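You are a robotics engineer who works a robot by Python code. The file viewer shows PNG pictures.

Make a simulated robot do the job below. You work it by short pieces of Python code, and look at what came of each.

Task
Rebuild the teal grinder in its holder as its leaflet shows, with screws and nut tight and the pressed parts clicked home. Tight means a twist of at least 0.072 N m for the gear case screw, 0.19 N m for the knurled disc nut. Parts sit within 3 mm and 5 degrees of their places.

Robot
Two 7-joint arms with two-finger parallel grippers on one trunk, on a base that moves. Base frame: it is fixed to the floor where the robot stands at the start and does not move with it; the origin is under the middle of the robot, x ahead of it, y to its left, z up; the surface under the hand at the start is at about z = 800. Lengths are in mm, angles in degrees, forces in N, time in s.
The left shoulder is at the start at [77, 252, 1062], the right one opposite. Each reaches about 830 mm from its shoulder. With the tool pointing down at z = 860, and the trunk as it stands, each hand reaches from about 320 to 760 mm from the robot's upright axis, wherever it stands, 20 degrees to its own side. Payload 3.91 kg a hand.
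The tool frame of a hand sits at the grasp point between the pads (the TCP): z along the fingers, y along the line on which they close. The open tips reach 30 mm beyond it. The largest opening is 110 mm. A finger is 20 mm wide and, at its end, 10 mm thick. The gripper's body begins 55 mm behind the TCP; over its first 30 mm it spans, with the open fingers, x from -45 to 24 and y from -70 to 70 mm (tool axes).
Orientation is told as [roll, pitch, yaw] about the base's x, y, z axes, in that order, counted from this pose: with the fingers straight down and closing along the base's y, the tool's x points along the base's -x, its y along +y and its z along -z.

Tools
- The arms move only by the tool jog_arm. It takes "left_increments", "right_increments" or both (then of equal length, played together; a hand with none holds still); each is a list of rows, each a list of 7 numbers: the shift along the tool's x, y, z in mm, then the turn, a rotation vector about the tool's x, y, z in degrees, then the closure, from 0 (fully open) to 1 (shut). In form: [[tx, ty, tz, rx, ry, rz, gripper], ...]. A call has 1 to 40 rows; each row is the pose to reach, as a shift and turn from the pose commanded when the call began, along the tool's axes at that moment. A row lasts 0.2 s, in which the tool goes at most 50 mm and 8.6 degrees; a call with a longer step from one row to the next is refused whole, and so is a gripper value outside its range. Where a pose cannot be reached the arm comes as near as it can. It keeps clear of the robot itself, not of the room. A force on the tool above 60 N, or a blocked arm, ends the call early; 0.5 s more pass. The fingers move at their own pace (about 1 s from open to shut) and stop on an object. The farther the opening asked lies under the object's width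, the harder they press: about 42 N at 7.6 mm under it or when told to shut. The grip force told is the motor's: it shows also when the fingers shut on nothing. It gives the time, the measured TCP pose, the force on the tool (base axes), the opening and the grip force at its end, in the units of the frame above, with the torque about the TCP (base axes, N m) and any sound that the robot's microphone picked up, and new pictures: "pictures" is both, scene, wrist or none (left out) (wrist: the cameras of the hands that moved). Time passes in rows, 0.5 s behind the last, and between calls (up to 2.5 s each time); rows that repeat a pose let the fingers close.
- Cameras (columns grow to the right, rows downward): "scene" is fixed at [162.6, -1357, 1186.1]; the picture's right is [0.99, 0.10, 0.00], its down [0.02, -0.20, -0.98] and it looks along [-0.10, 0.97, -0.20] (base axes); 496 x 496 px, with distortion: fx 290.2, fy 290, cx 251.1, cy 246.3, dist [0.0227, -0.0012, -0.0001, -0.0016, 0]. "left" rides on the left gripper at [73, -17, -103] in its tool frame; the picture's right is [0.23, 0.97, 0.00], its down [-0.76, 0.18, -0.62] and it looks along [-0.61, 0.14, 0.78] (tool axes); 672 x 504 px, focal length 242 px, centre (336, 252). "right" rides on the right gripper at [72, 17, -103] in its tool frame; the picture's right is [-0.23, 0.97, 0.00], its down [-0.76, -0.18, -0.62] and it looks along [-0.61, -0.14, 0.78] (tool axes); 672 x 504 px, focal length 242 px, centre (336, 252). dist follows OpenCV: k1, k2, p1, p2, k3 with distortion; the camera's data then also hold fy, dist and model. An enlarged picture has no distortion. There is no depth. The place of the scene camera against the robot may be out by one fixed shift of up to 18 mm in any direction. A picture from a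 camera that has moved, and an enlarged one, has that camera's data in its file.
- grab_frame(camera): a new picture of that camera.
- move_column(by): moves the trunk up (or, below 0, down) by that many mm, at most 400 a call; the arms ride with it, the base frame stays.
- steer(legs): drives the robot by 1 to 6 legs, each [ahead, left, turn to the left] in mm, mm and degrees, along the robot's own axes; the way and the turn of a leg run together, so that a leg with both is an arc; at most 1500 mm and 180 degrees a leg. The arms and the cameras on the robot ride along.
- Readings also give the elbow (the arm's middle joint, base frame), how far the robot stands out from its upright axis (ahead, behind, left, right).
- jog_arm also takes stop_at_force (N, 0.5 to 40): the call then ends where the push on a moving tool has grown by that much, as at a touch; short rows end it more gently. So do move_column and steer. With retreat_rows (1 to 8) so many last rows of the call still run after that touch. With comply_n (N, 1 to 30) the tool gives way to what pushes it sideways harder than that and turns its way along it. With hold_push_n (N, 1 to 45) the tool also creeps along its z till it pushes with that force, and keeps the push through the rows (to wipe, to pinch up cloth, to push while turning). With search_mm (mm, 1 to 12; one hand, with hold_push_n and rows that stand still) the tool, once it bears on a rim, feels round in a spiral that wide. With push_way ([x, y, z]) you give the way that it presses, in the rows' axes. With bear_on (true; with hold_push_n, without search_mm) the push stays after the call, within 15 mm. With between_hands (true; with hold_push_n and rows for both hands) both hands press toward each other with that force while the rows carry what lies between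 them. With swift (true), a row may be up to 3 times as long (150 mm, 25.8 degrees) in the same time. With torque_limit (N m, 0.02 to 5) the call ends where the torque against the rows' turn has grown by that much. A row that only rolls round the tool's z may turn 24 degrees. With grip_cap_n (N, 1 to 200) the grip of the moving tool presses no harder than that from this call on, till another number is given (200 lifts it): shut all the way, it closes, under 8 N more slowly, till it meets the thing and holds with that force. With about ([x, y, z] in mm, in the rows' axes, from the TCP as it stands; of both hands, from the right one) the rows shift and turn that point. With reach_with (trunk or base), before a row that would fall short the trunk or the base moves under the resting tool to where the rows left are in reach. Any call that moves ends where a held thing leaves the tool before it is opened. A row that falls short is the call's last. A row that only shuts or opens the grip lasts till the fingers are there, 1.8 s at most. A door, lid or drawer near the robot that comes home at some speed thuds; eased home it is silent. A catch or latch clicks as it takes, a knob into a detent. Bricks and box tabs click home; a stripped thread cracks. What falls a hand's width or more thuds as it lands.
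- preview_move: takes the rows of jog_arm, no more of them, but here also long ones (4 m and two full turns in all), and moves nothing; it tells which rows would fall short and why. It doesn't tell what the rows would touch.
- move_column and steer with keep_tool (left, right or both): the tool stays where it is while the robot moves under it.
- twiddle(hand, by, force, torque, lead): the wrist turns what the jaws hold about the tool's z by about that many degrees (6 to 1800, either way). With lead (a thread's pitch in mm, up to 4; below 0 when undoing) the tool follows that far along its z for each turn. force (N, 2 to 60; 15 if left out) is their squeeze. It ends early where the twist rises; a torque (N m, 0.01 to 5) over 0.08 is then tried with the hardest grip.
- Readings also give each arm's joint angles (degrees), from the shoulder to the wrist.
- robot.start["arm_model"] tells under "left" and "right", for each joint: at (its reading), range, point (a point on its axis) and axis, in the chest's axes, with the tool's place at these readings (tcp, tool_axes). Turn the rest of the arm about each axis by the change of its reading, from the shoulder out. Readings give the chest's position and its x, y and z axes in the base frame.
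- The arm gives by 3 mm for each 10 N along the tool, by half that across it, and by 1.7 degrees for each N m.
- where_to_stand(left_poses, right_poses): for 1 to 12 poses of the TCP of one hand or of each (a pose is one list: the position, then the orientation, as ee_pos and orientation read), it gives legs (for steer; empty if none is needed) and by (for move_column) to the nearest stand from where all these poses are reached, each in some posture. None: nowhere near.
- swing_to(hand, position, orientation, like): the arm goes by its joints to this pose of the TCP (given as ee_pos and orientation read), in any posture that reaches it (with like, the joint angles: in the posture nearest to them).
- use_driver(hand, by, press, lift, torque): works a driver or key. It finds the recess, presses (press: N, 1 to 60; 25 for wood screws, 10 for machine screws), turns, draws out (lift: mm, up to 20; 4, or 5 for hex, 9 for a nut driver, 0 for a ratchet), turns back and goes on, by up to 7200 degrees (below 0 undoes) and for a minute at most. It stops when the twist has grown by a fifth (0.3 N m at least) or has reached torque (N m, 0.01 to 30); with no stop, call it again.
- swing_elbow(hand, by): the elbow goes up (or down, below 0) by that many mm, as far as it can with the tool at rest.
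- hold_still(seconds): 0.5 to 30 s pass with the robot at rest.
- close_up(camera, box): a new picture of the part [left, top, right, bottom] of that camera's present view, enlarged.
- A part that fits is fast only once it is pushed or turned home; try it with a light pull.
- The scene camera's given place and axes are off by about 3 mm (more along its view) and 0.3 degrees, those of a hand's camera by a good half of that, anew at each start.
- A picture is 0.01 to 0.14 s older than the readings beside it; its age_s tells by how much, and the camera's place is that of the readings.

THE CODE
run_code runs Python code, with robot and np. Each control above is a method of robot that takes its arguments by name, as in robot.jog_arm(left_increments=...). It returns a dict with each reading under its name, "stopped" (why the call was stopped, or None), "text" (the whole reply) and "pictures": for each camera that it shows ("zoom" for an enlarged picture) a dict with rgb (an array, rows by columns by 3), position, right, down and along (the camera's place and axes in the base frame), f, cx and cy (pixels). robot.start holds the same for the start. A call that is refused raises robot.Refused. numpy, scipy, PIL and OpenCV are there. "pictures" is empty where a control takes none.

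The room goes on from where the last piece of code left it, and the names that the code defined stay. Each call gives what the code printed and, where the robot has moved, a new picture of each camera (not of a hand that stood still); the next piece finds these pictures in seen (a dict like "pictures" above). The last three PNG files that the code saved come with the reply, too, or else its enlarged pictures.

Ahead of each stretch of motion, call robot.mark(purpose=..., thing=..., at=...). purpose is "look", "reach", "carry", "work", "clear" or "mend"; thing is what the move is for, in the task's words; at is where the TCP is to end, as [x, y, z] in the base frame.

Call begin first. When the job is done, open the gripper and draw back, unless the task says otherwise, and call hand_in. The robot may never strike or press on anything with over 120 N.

Request:
begin()

```text
The code runs in /workdir/runs/start0.
time: 0.0
left_ee_pos: [407.7, 351.6, 1072.2]
left_orientation: [0.0, 0.0, 0.2]
left_contact_force: [0.1, 0.0, 0.1]
left_torque: [0.02, 0.0, 0.02]
left_gripper_width: 110.0
left_gripper_force: 0.1
left_joint angles: [12.1, 119.3, 41.5, 114.3, -57.5, 94.0, -139.0]
left_elbow: [158.5, 532.3, 1223.3]
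right_ee_pos: [430.8, 21.7, 1091.6]
right_orientation: [-0.1, 0.0, 0.1]
right_contact_force: [-0.2, 0.4, -0.3]
right_torque: [0.03, 0.0, 0.01]
right_gripper_width: 110.2
right_gripper_force: 0.0
right_joint angles: [134.5, 5.0, -65.5, 89.0, 103.1, -115.2, 89.6]
right_elbow: [399.0, -251.7, 1145.4]
trunk travel left (down, up): [-325.0, 189.0]
robot x, y, heading: [2.3, 1.7, 0.1]
stands out: [488.0, 311.0, 612.0, 322.0]
chest position: [59.6, 1.1, 1072.7]
chest axes: [[0.8457, 0.0, -0.5337], [0.0, 1.0, 0.0], [0.5337, 0.0, 0.8457]]
at 0 s; pictures: scene, right, left
```

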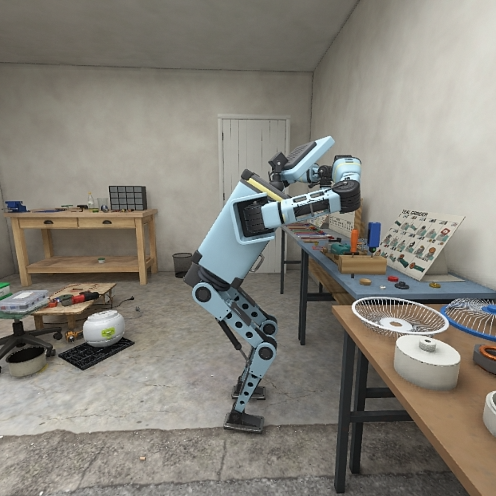

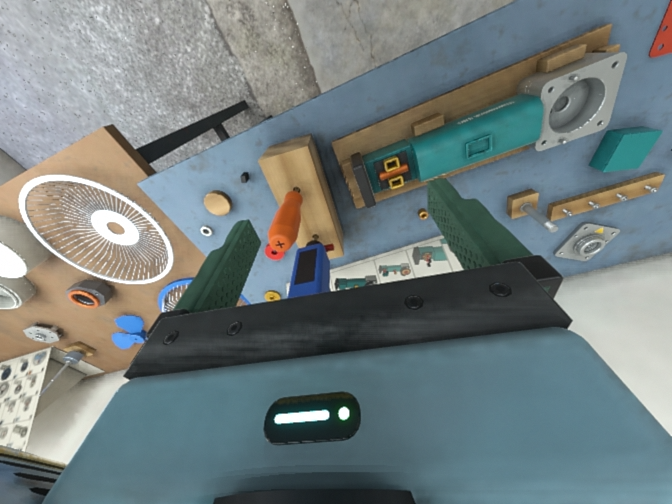

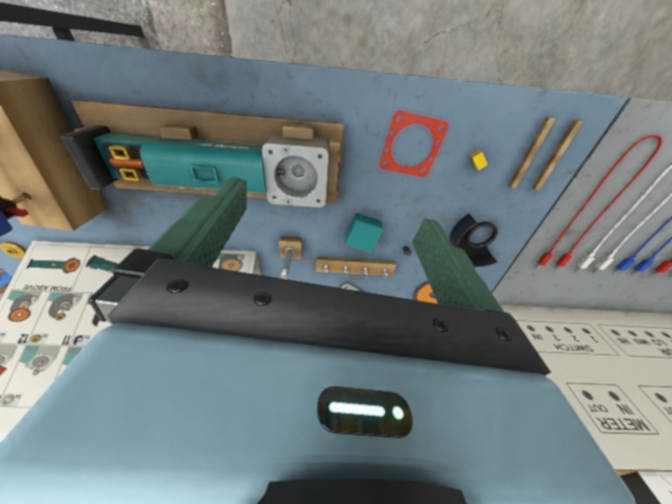

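```python
import json, os
from PIL import Image
print(robot.start.keys())
for k,v in robot.start['pictures'].items():
    print(k,{kk:(vv if kk!='rgb' else vv.shape) for kk,vv in v.items()})
print(robot.start['arm_model'])
z=robot.close_up(camera='scene',box=[380,195,470,285])
print(z.keys())
z=robot.close_up(camera='scene',box=[320,200,496,330])
```

```text
dict_keys(['stopped', 'text', 'time', 'left_ee_pos', 'left_orientation', 'left_contact_force', 'left_torque', 'left_gripper_width', 'left_gripper_force', 'left_joint angles', 'left_elbow', 'right_ee_pos', 'right_orientation', 'right_contact_force', 'right_torque', 'right_gripper_width', 'right_gripper_force', 'right_joint angles', 'right_elbow', 'trunk travel left (down, up)', 'robot x, y, heading', 'stands out', 'chest position', 'chest axes', 'pictures', 'arm_model'])
scene {'position': array([  162.6, -1357. ,  1186.1]), 'right': array([0.9946, 0.1037, 0.    ]), 'down': array([ 0.0212, -0.2029, -0.979 ]), 'along': array([-0.1015,  0.9737, -0.204 ]), 'f': 290.2, 'cx': 251.1, 'cy': 246.3, 'fy': 290.0, 'dist': array([ 0.0227, -0.0012, -0.0001, -0.0016,  0.    ]), 'model': 'radial', 'age_s': 0.08, 'rgb': (496, 496, 3)}
right {'position': array([ 358.6,   39.3, 1195.2]), 'right': array([ 2.263e-01,  9.741e-01, -8.000e-04]), 'down': array([ 0.7612, -0.1764,  0.624 ]), 'along': array([ 0.6077, -0.1418, -0.7814]), 'f': 241.7, 'cx': 336.0, 'cy': 252.0, 'age_s': 0.039, 'rgb': (504, 672, 3)}
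left {'position': array([ 334.7,  334.5, 1173.1]), 'right': array([-0.2285,  0.9735,  0.0012]), 'down': array([0.7612, 0.1779, 0.6236]), 'along': array([ 0.6069,  0.1434, -0.7818]), 'f': 241.7, 'cx': 336.0, 'cy': 252.0, 'age_s': 0.032, 'rgb': (504, 672, 3)}
{'left': {'at': [12.07, 119.34, 41.49, 114.27, -57.55, 93.97, -138.96], 'range': [[-66.0, 170.0], [-23.0, 147.0], [-147.0, 147.0], [2.0, 144.0], [-164.0, 164.0], [-115.0, 115.0], [-172.0, 172.0]], 'point': [[20.0, 182.0, 0.0], [20.0, 252.0, 0.0], [9.8, 339.0, 47.8], [4.3, 532.4, 181.1], [68.0, 487.9, 248.4], [193.3, 351.2, 344.6], [222.7, 351.3, 298.1]], 'axis': [[0.0, -1.0, 0.0], [0.9779, 0.0, 0.2091], [0.1024, -0.8717, -0.4791], [0.7843, 0.367, -0.5001], [-0.5999, 0.6542, -0.4606], [0.5543, 0.7549, 0.3504], [-0.534, -0.0003, 0.8455]], 'slides': [False, False, False, False, False, False, False], 'tcp': [294.8, 351.3, 183.9], 'tool_axes': [[-0.8455, -0.001, -0.534], [-0.0011, 1.0, -0.0003], [0.534, 0.0003, -0.8455]]}, 'right': {'at': [134.53, 4.96, -65.52, 88.99, 103.05, -115.16, 89.62], 'range': [[-66.0, 170.0], [-23.0, 147.0], [-147.0, 147.0], [2.0, 144.0], [-164.0, 164.0], [-115.0, 115.0], [-172.0, 172.0]], 'point': [[20.0, -182.0, 0.0], [20.0, -252.0, 0.0], [90.9, -260.6, 69.8], [249.3, -253.6, 243.0], [248.9, -167.7, 299.5], [202.6, 21.4, 375.2], [231.9, 21.4, 328.7]], 'axis': [[0.0, -1.0, 0.0], [0.7013, 0.0, -0.7129], [0.7102, -0.0865, 0.6987], [-0.6638, -0.4128, 0.6237], [-0.2219, 0.9051, 0.3628], [0.8457, -0.0065, 0.5336], [0.5336, 0.0, -0.8457]], 'slides': [False, False, False, False, False, False, False], 'tcp': [304.0, 21.4, 214.6], 'tool_axes': [[-0.8457, -0.0001, -0.5336], [-0.0001, 1.0, 0.0], [0.5336, 0.0, -0.8457]]}}
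dict_keys(['stopped', 'text', '5.53 times; it has an f, cx and cy of its own', 'pictures'])
at 0 s; pictures: 002_zoom.png, 003_zoom.png
```

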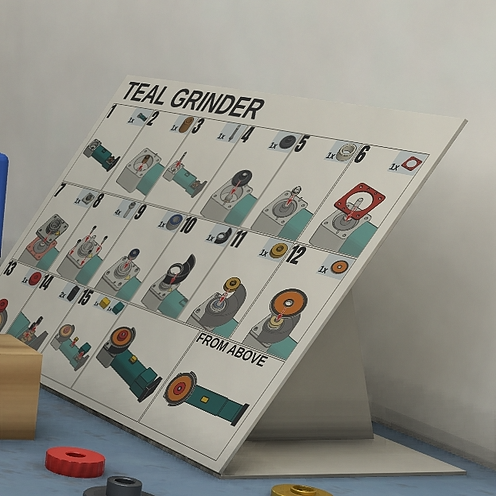

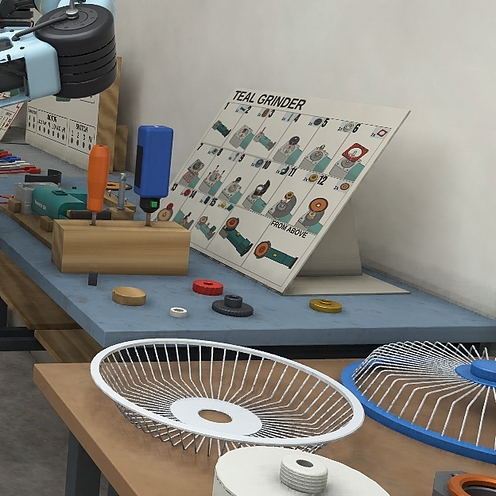

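```python
def zoom(cam,box,name=None,scale=2):
    z=robot.close_up(camera=cam,box=box)['pictures']['zoom']
    if name:
        im=Image.fromarray(z['rgb']); im=im.resize((im.width*scale,im.height*scale),Image.LANCZOS); im.save(name)
    return z
zoom('scene',[390,208,430,248],'a.png');zoom('scene',[420,212,460,252],'b.png');zoom('scene',[376,232,426,282],'c.png');
```

```text
at 0 s; pictures: a.png, b.png, c.png
```

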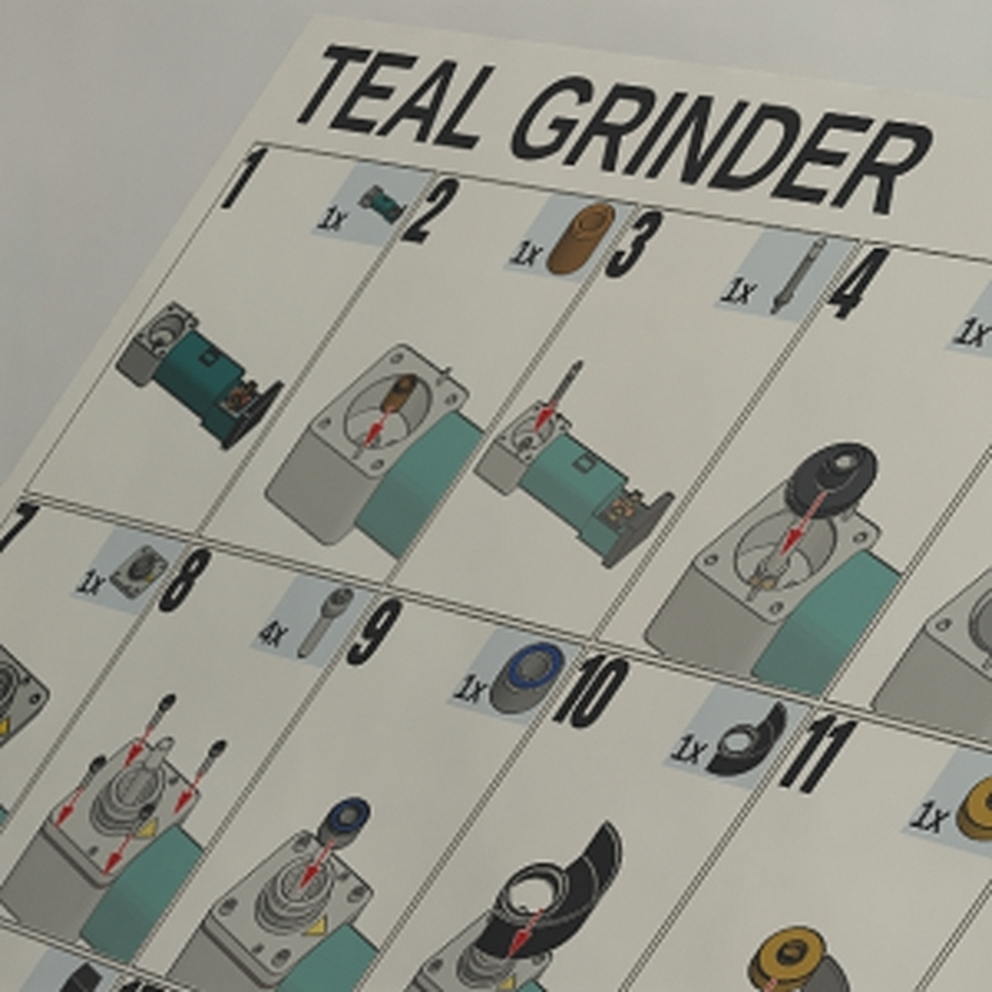

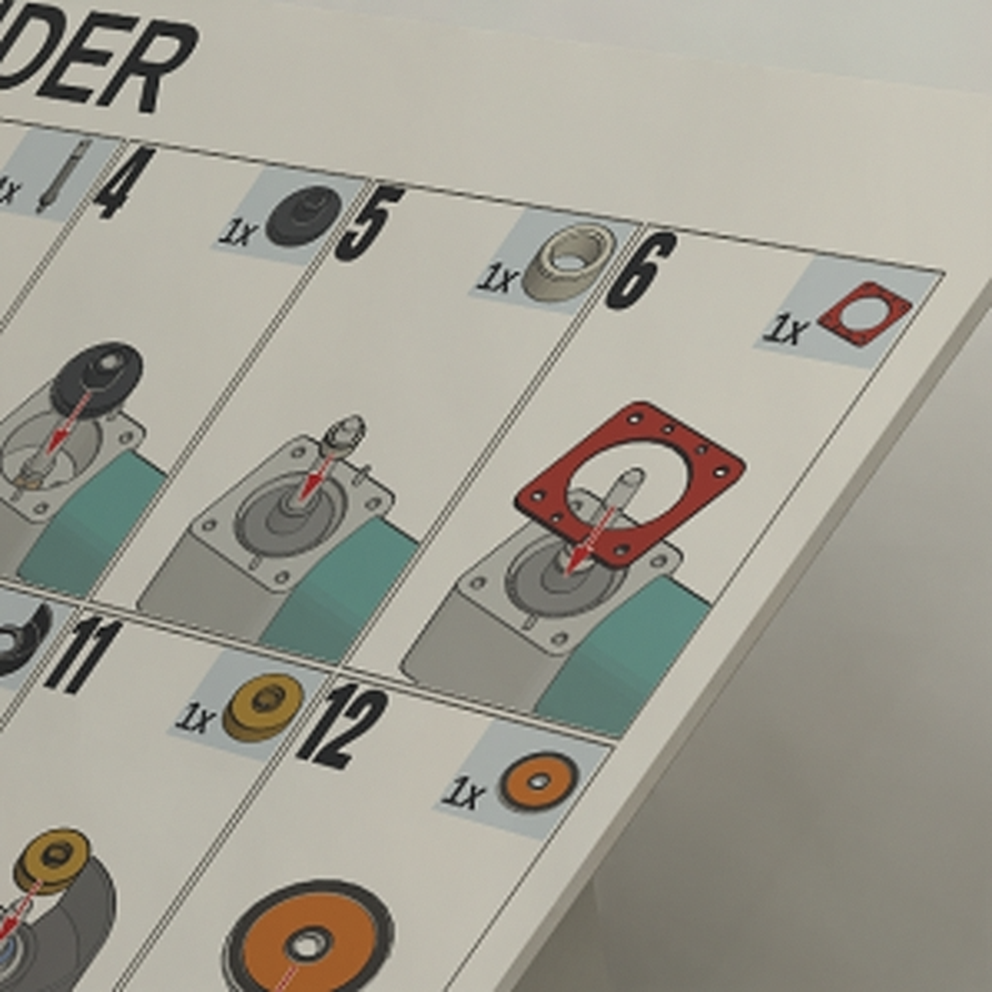

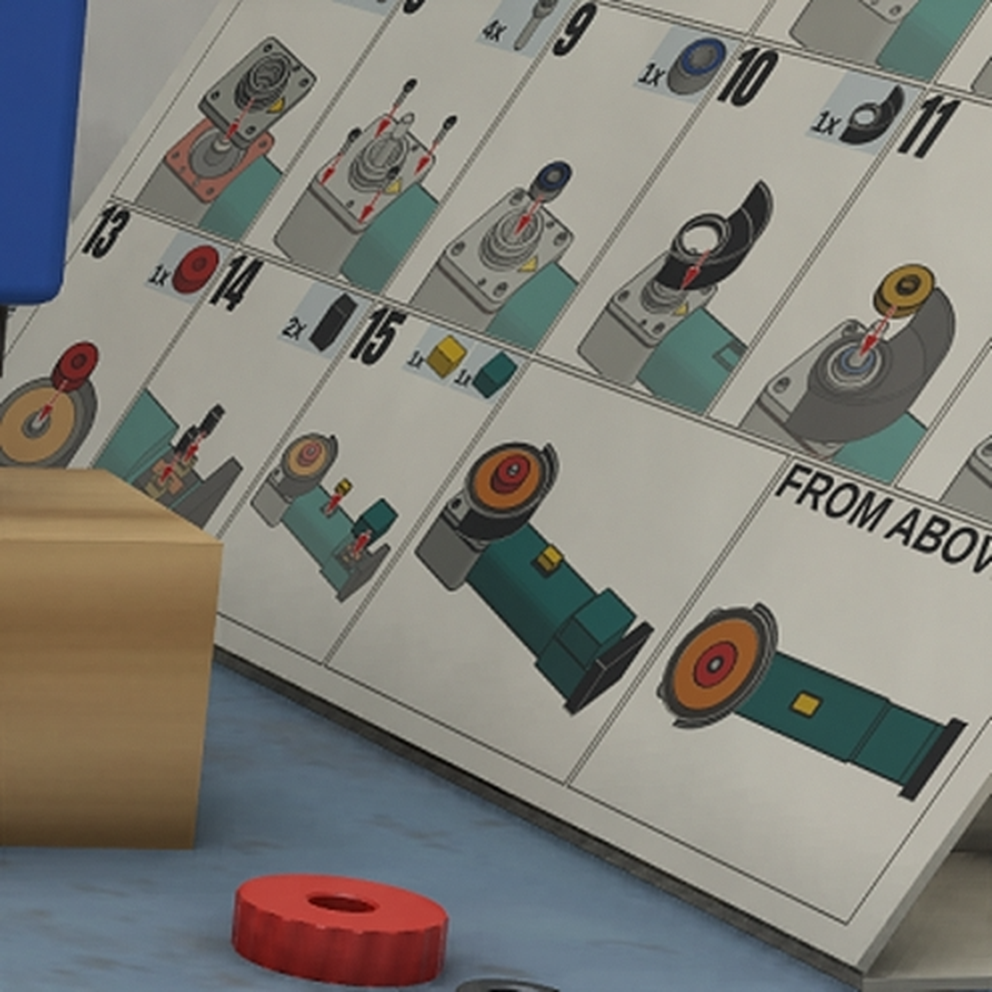

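```python
zoom('left',[0,230,200,420],'a.png',1);zoom('left',[240,90,520,300],'b.png',2);zoom('right',[448,0,672,280],'c.png',2);
```

```text
at 0 s; pictures: a.png, b.png, c.png
```

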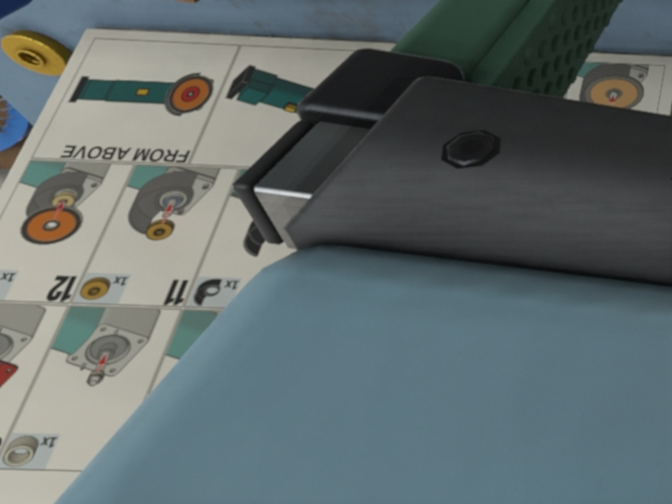

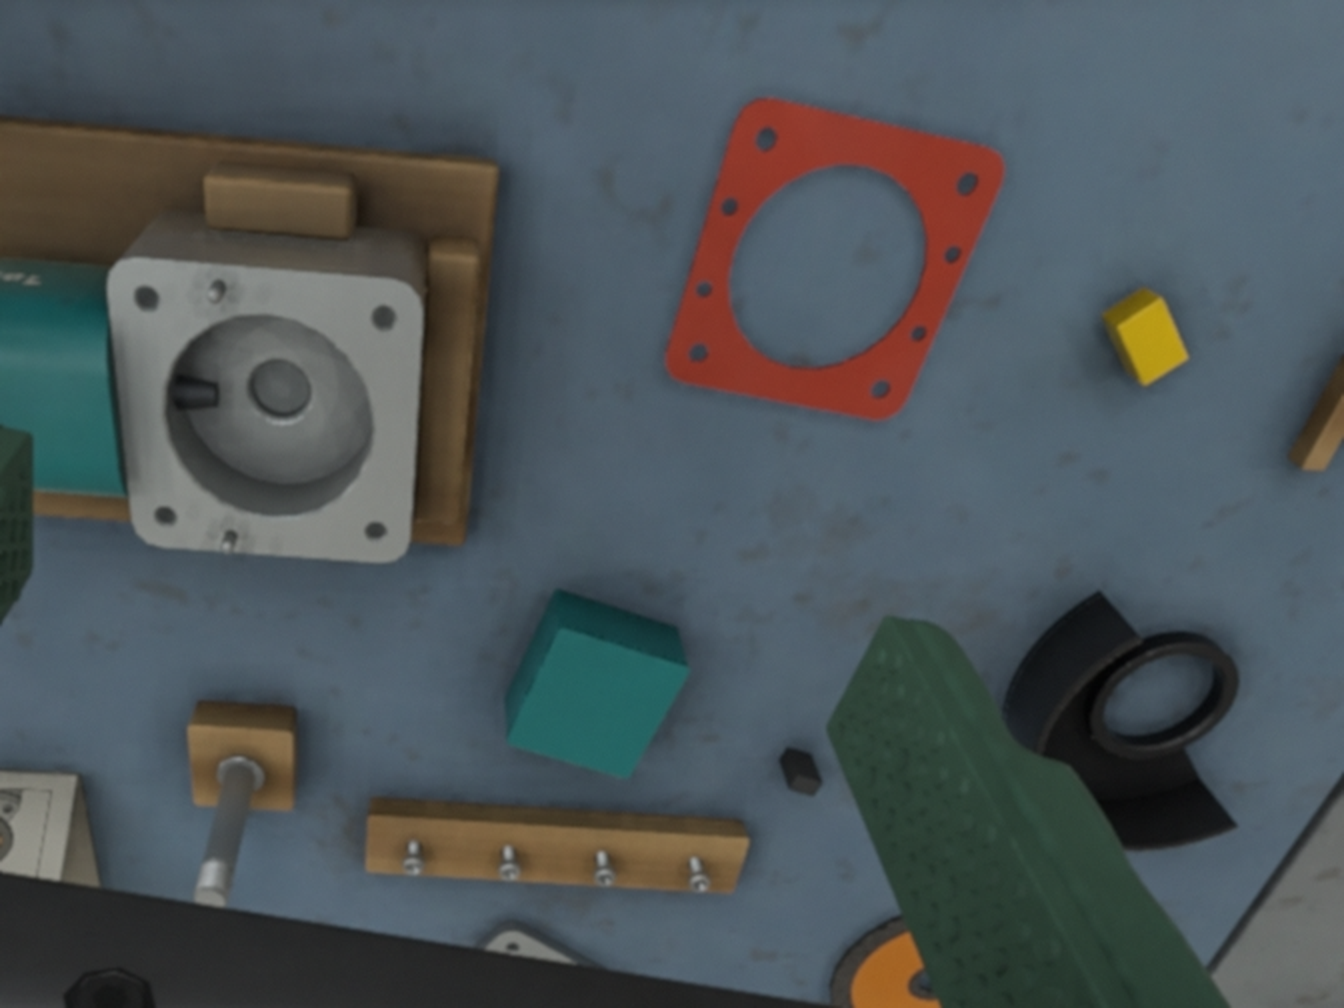

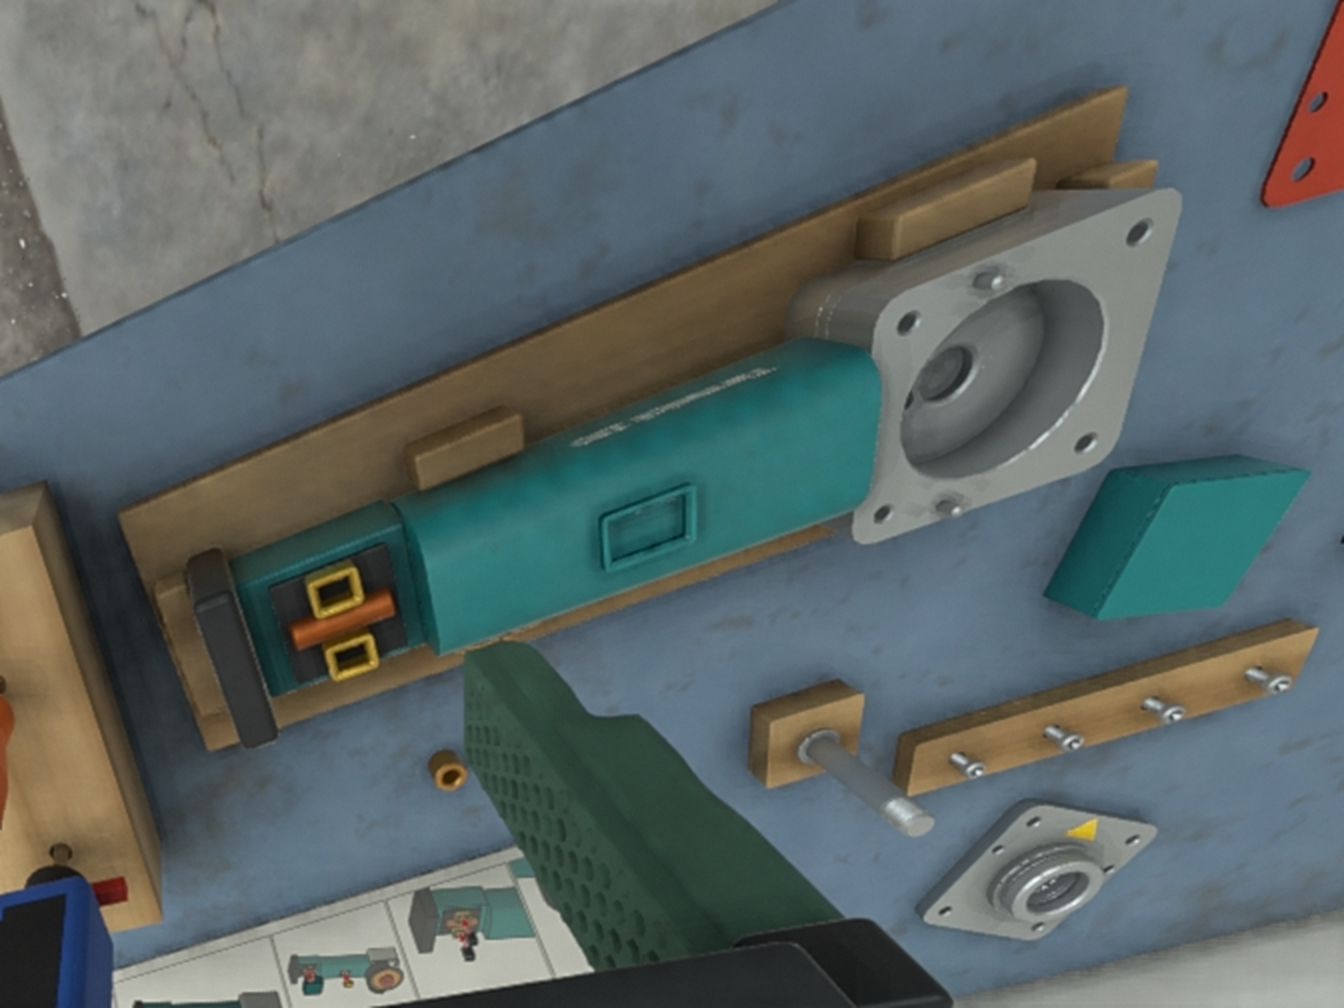

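```python
zoom('right',[180,130,360,310],'a.png',2);zoom('left',[380,90,620,320],'b.png',2);zoom('scene',[345,255,445,305],'c.png',2);
```

```text
at 0 s; pictures: a.png, b.png, c.png
```

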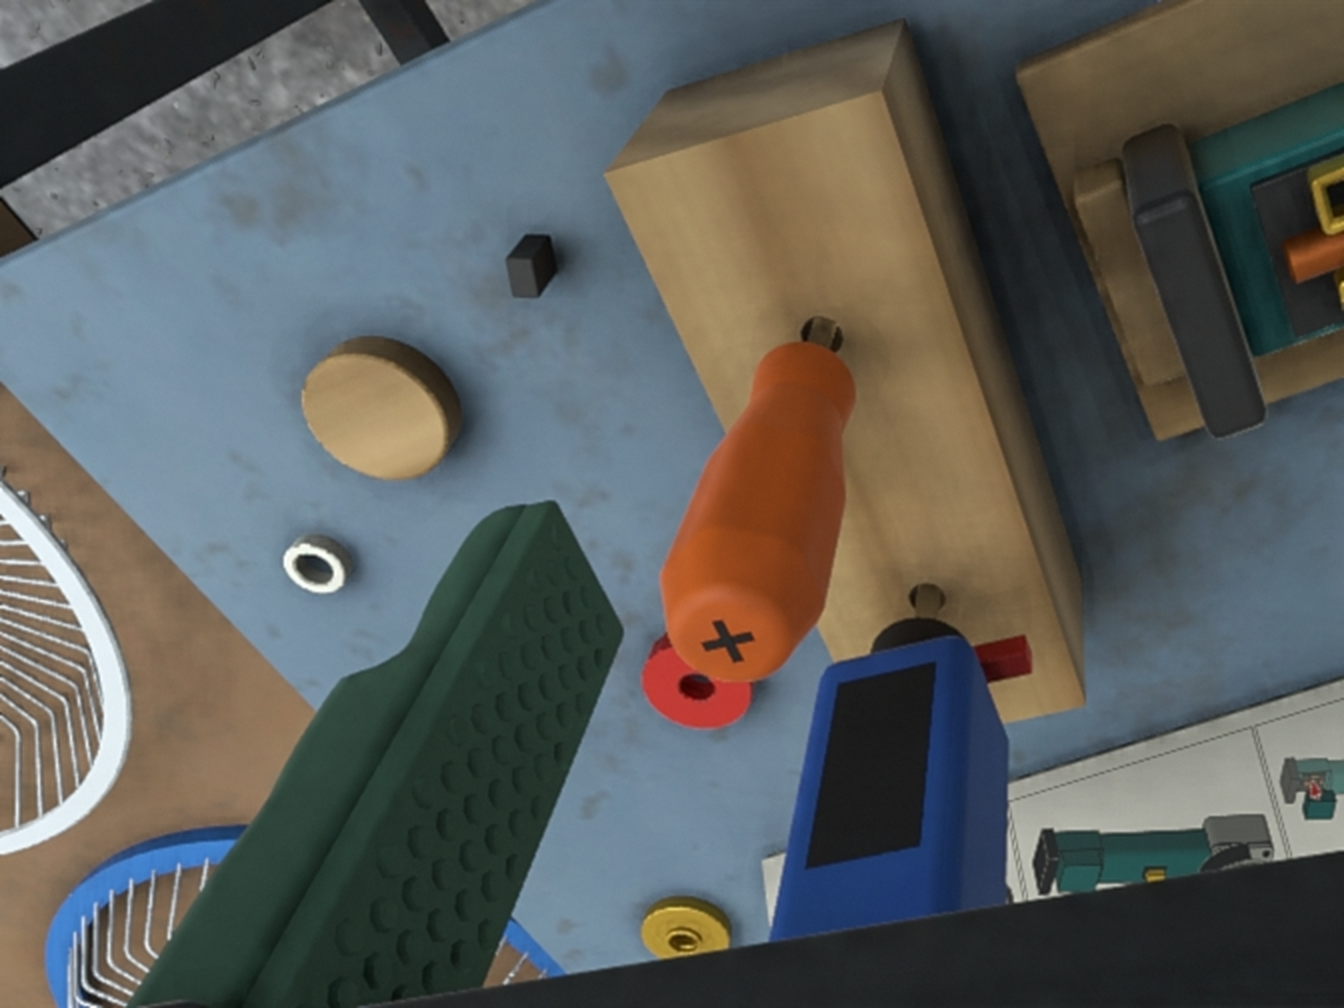

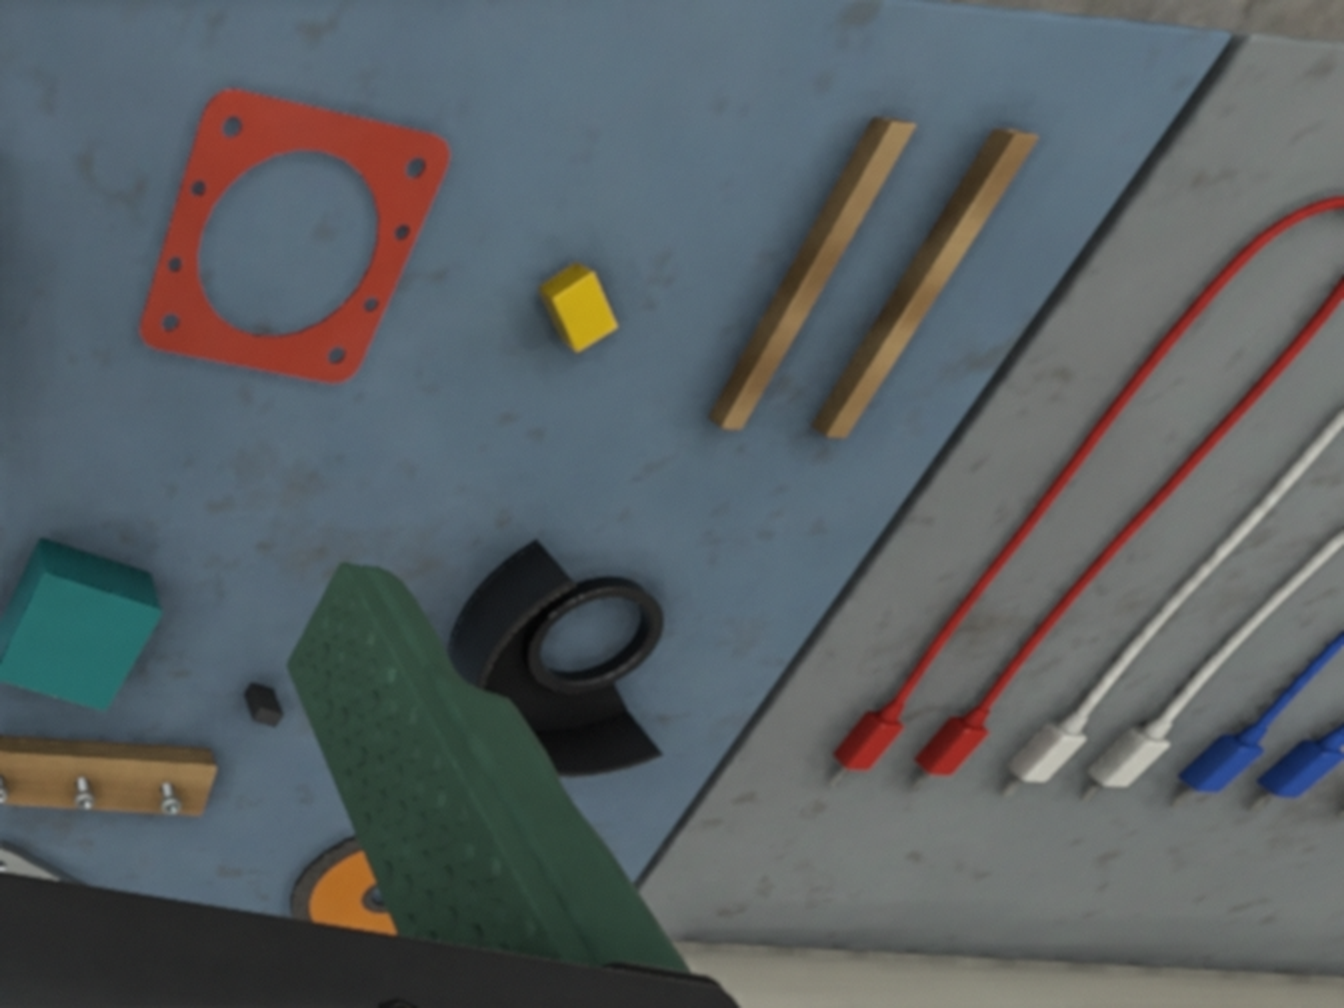

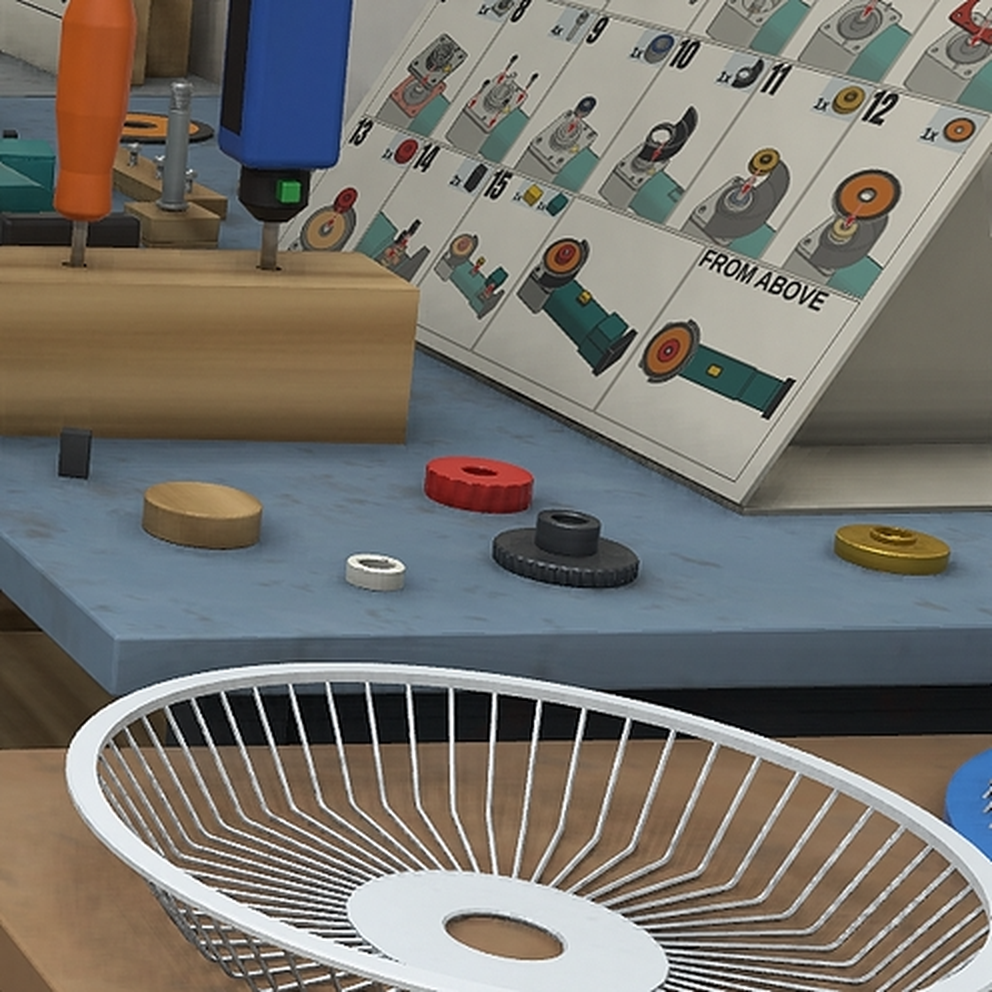

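```python
import cv2
from scipy.spatial.transform import Rotation as Rot
def ray(p,u,v):
    x=(u-p['cx'])/p['f']; y=(v-p['cy'])/p.get('fy',p['f'])
    if 'dist' in p and p['dist'] is not None and np.any(p['dist']):
        K=np.array([[p['f'],0,p['cx']],[0,p['fy'],p['cy']],[0,0,1]])
        x,y=cv2.undistortPoints(np.array([[[u,v]]],float),K,np.array(p['dist']))[0,0]
    d=p['along']+x*p['right']+y*p['down']
    return np.array(p['position'],float),d/np.linalg.norm(d)
def onz(p,u,v,z):
    o,d=ray(p,u,v); return o+d*(z-o[2])/d[2]
def proj(p,P):
    P=np.asarray(P,float)-p['position']
    zz=P@p['along']; x=P@p['right']/zz; y=P@p['down']/zz
    if 'dist' in p and p['dist'] is not None and np.any(p['dist']):
        k1,k2,p1,p2,k3=p['dist']; r2=x*x+y*y; s=1+k1*r2+k2*r2**2+k3*r2**3
        x,y=x*s+2*p1*x*y+p2*(r2+2*x*x), y*s+p1*(r2+2*y*y)+2*p2*x*y
    return np.stack([p['cx']+p['f']*x,p['cy']+p.get('fy',p['f'])*y],-1)
def tri(*obs):
    A=np.zeros((3,3));b=np.zeros(3);R=[]
    for p,u,v in obs:
        o,d=ray(p,u,v);M=np.eye(3)-np.outer(d,d);A+=M;b+=M@o;R.append((o,M))
    X=np.linalg.solve(A,b)
    return X.round(2),[round(float(np.linalg.norm(M@(X-o))),2) for o,M in R]
def topview(p,z,xr,yr,s=2.0,grid=50,name=None):
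    # image: up = +x, left = +y
    H=int((xr[1]-xr[0])*s);W=int((yr[1]-yr[0])*s)
    X=xr[1]-(np.arange(H)+.5)/s;Y=yr[1]-(np.arange(W)+.5)/s
    XX,YY=np.meshgrid(X,Y,indexing='ij')
    uv=proj(p,np.stack([XX,YY,np.full_like(XX,z)],-1)).astype(np.float32)
    im=cv2.remap(p['rgb'],uv[...,0]-.5+OFF,uv[...,1]-.5+OFF,cv2.INTER_CUBIC)
    im=np.ascontiguousarray(im)
    if grid:
        ov=im.copy()
        for x in np.arange(np.ceil(xr[0]/grid)*grid,xr[1]+1e-6,grid):
            r=int(round((xr[1]-x)*s-.5));cv2.line(ov,(0,r),(W,r),(255,255,0),1);cv2.putText(im,'%g'%x,(2,r-2),0,.42,(255,255,0),1);cv2.putText(ov,'%g'%x,(2,r-2),0,.42,(255,255,0),1)
        for y in np.arange(np.ceil(yr[0]/grid)*grid,yr[1]+1e-6,grid):
            c=int(round((yr[1]-y)*s-.5));cv2.line(ov,(c,0),(c,H),(255,255,0),1);cv2.putText(im,'%g'%y,(c+2,12),0,.42,(255,255,0),1);cv2.putText(ov,'%g'%y,(c+2,12),0,.42,(255,255,0),1)
        im=cv2.addWeighted(im,.65,ov,.35,0)
    if name: Image.fromarray(im).save(name)
    return im
OFF=0.0
S0=robot.start['pictures']
topview(S0['left'],800,(300,900),(-300,750),1.3,50,'a.png');
topview(S0['right'],800,(300,900),(-300,750),1.3,50,'b.png');
z=robot.close_up(camera='left',box=[240,90,520,300])['pictures']['zoom']
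print({k:v for k,v in z.items() if k!='rgb'},z['rgb'].shape)
```

```text
{'position': array([ 334.7,  334.5, 1173.1]), 'right': array([-0.2285,  0.9735,  0.0012]), 'down': array([0.7612, 0.1779, 0.6236]), 'along': array([ 0.6069,  0.1434, -0.7818]), 'f': 580.2, 'cx': 230.4, 'cy': 388.8, 'age_s': 0.032} (504, 672, 3)
at 0 s; pictures: a.png, b.png
```

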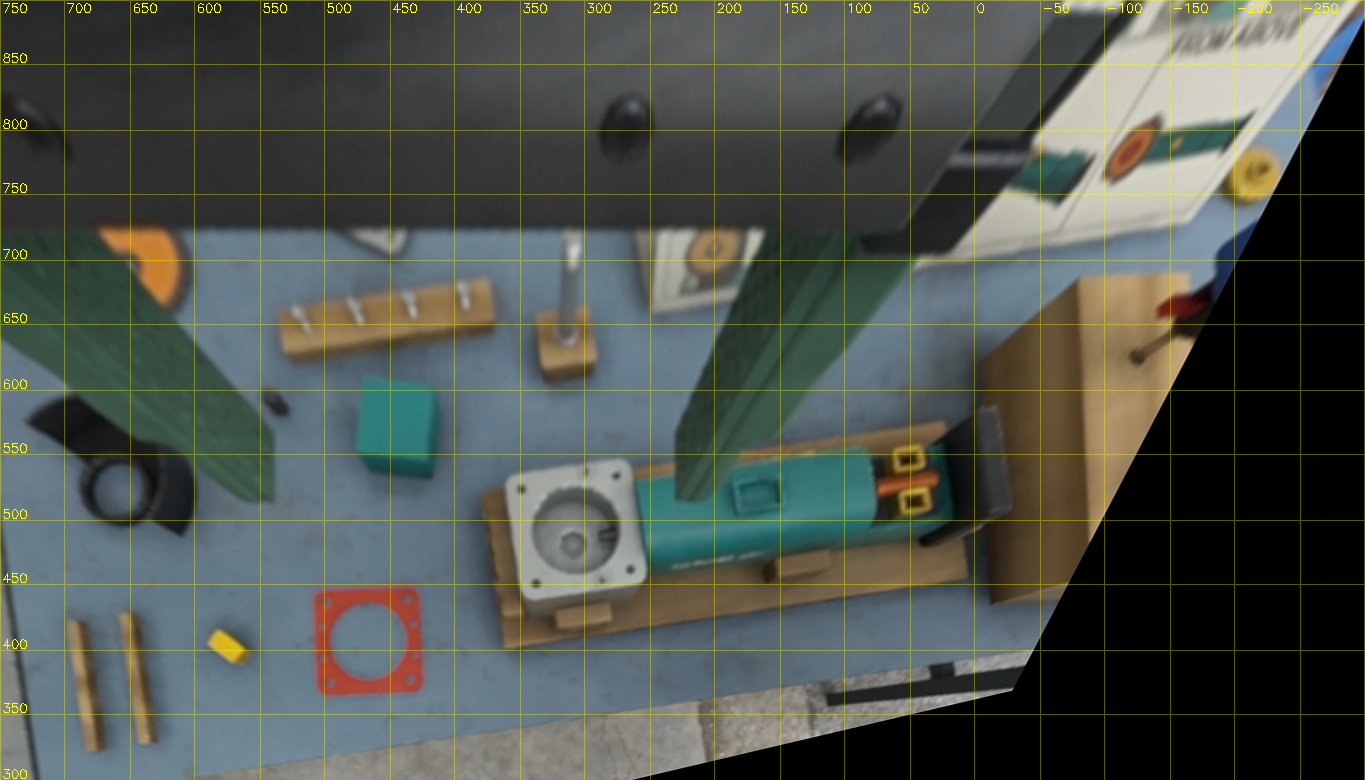

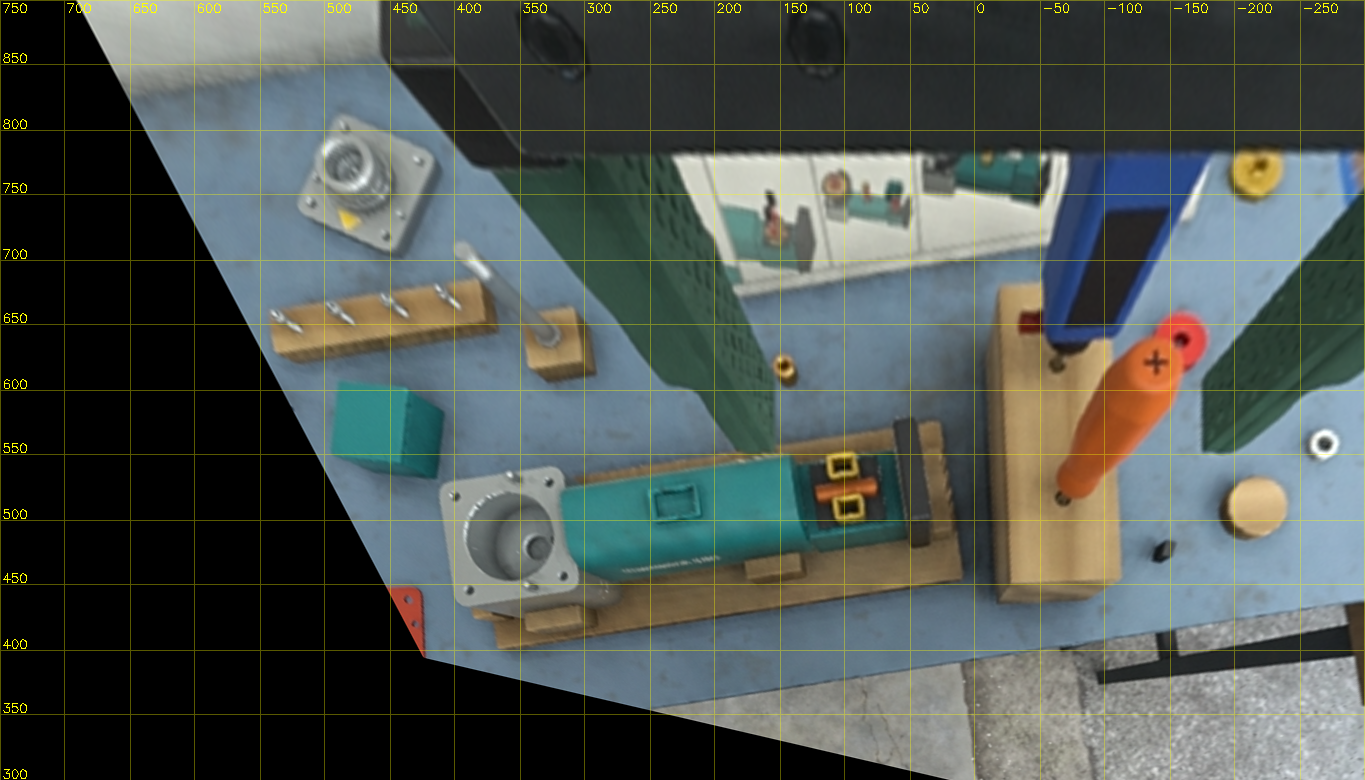

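```python
z=zoom('scene',[372,200,470,290])
# mosaic of the leaflet at high zoom
tiles=[]
for l in range(366,470,26):
    for t in range(202,290,26):
        tiles.append(robot.close_up(camera='scene',box=[l-7,t-7,l+33,t+33])['pictures']['zoom'])
print(len(tiles),tiles[0]['f'],tiles[0]['cx'],tiles[0]['cy'])
Image.fromarray(z['rgb']).resize((992,992),Image.LANCZOS).save('a.png'); ZL=z
zoom('scene',[325,222,385,282],'b.png',2);
```

```text
16 3601.2 -1334.9 635.2
at 0 s; pictures: a.png, b.png
```

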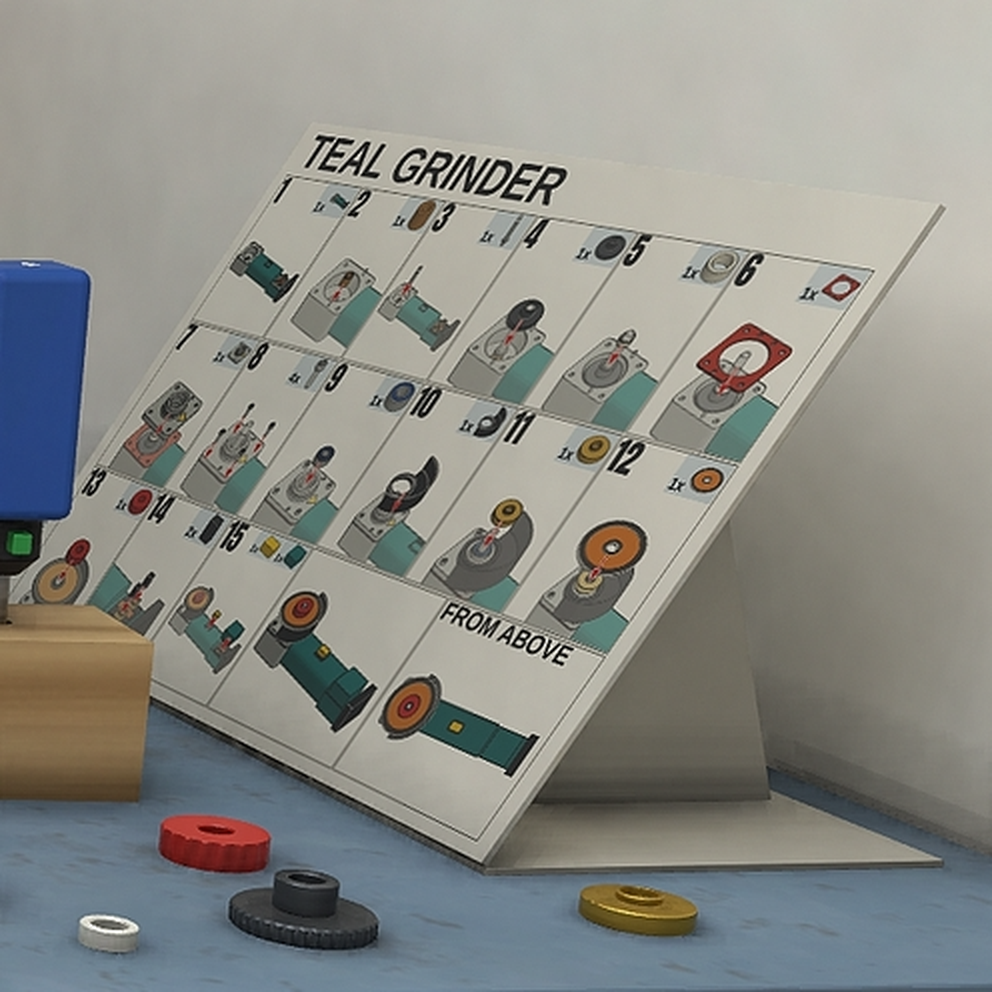

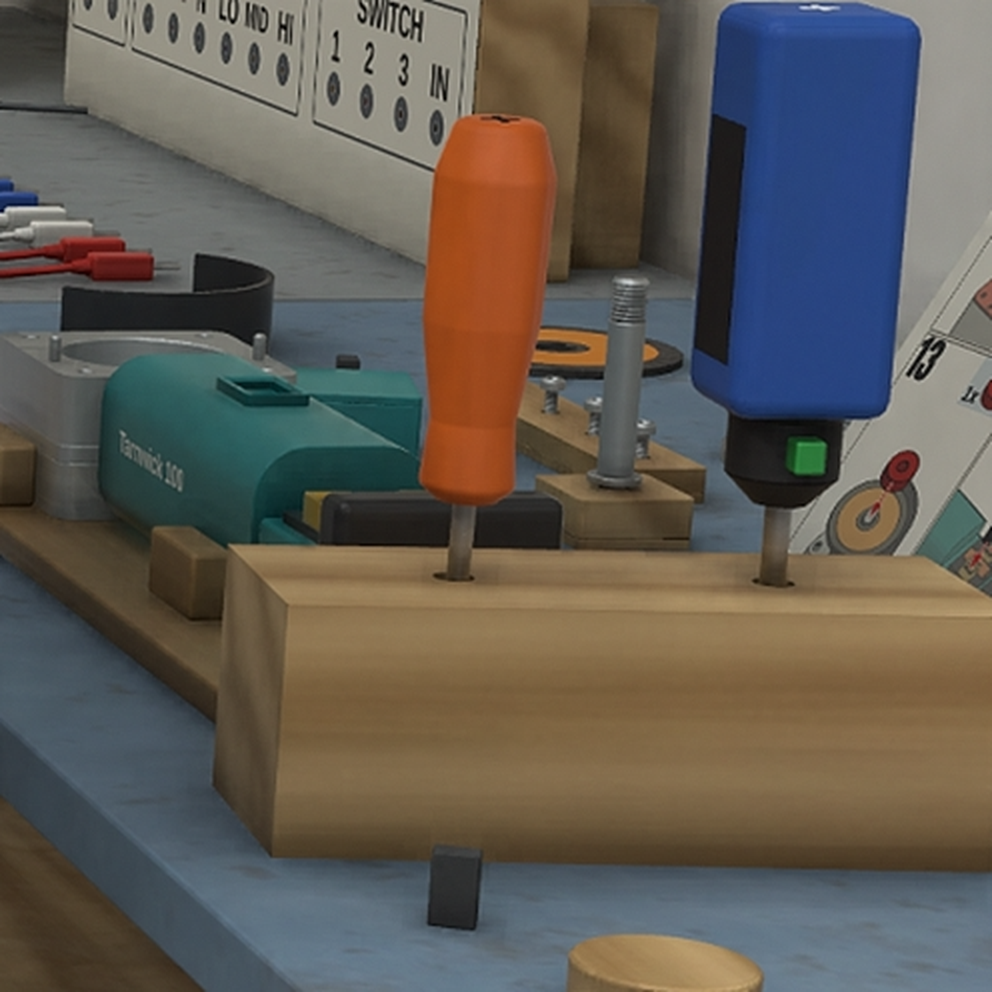

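```python
src=np.float32([[286,175],[875,270],[603,655],[88,465]])/2
PW,PH=440,500
dst=np.float32([[0,0],[6*PW,0],[6*PW,2*PH],[0,2*PH]])+20
Hm=cv2.getPerspectiveTransform(dst,src)
W,H=6*PW+40,3*PH+40
uu,vv=np.meshgrid(np.arange(W)+.5,np.arange(H)+.5)
q=cv2.perspectiveTransform(np.stack([uu,vv],-1).reshape(-1,1,2),Hm).reshape(H,W,2)
xn=(q[...,0]-ZL['cx'])/ZL['f'];yn=(q[...,1]-ZL['cy'])/ZL['f']
acc=np.zeros((H,W,3));ws=np.zeros((H,W,1))+1e-9
for t in tiles:
    u=(xn*t['f']+t['cx']).astype(np.float32);v=(yn*t['f']+t['cy']).astype(np.float32)
    w=np.clip(np.minimum(np.minimum(u,496-u),np.minimum(v,496-v))-4,0,60)[...,None]
    acc+=w*cv2.remap(t['rgb'],u-.5,v-.5,cv2.INTER_CUBIC);ws+=w
LF=np.clip(acc/ws*1.35,0,255).astype(np.uint8)
Image.fromarray(LF[:1040,:1360]).save('a.png');Image.fromarray(LF[:1040,1320:]).save('b.png');Image.fromarray(LF[1000:]).resize((2010,405),Image.LANCZOS).save('c.png')
```

```text
at 0 s; pictures: a.png, b.png
```

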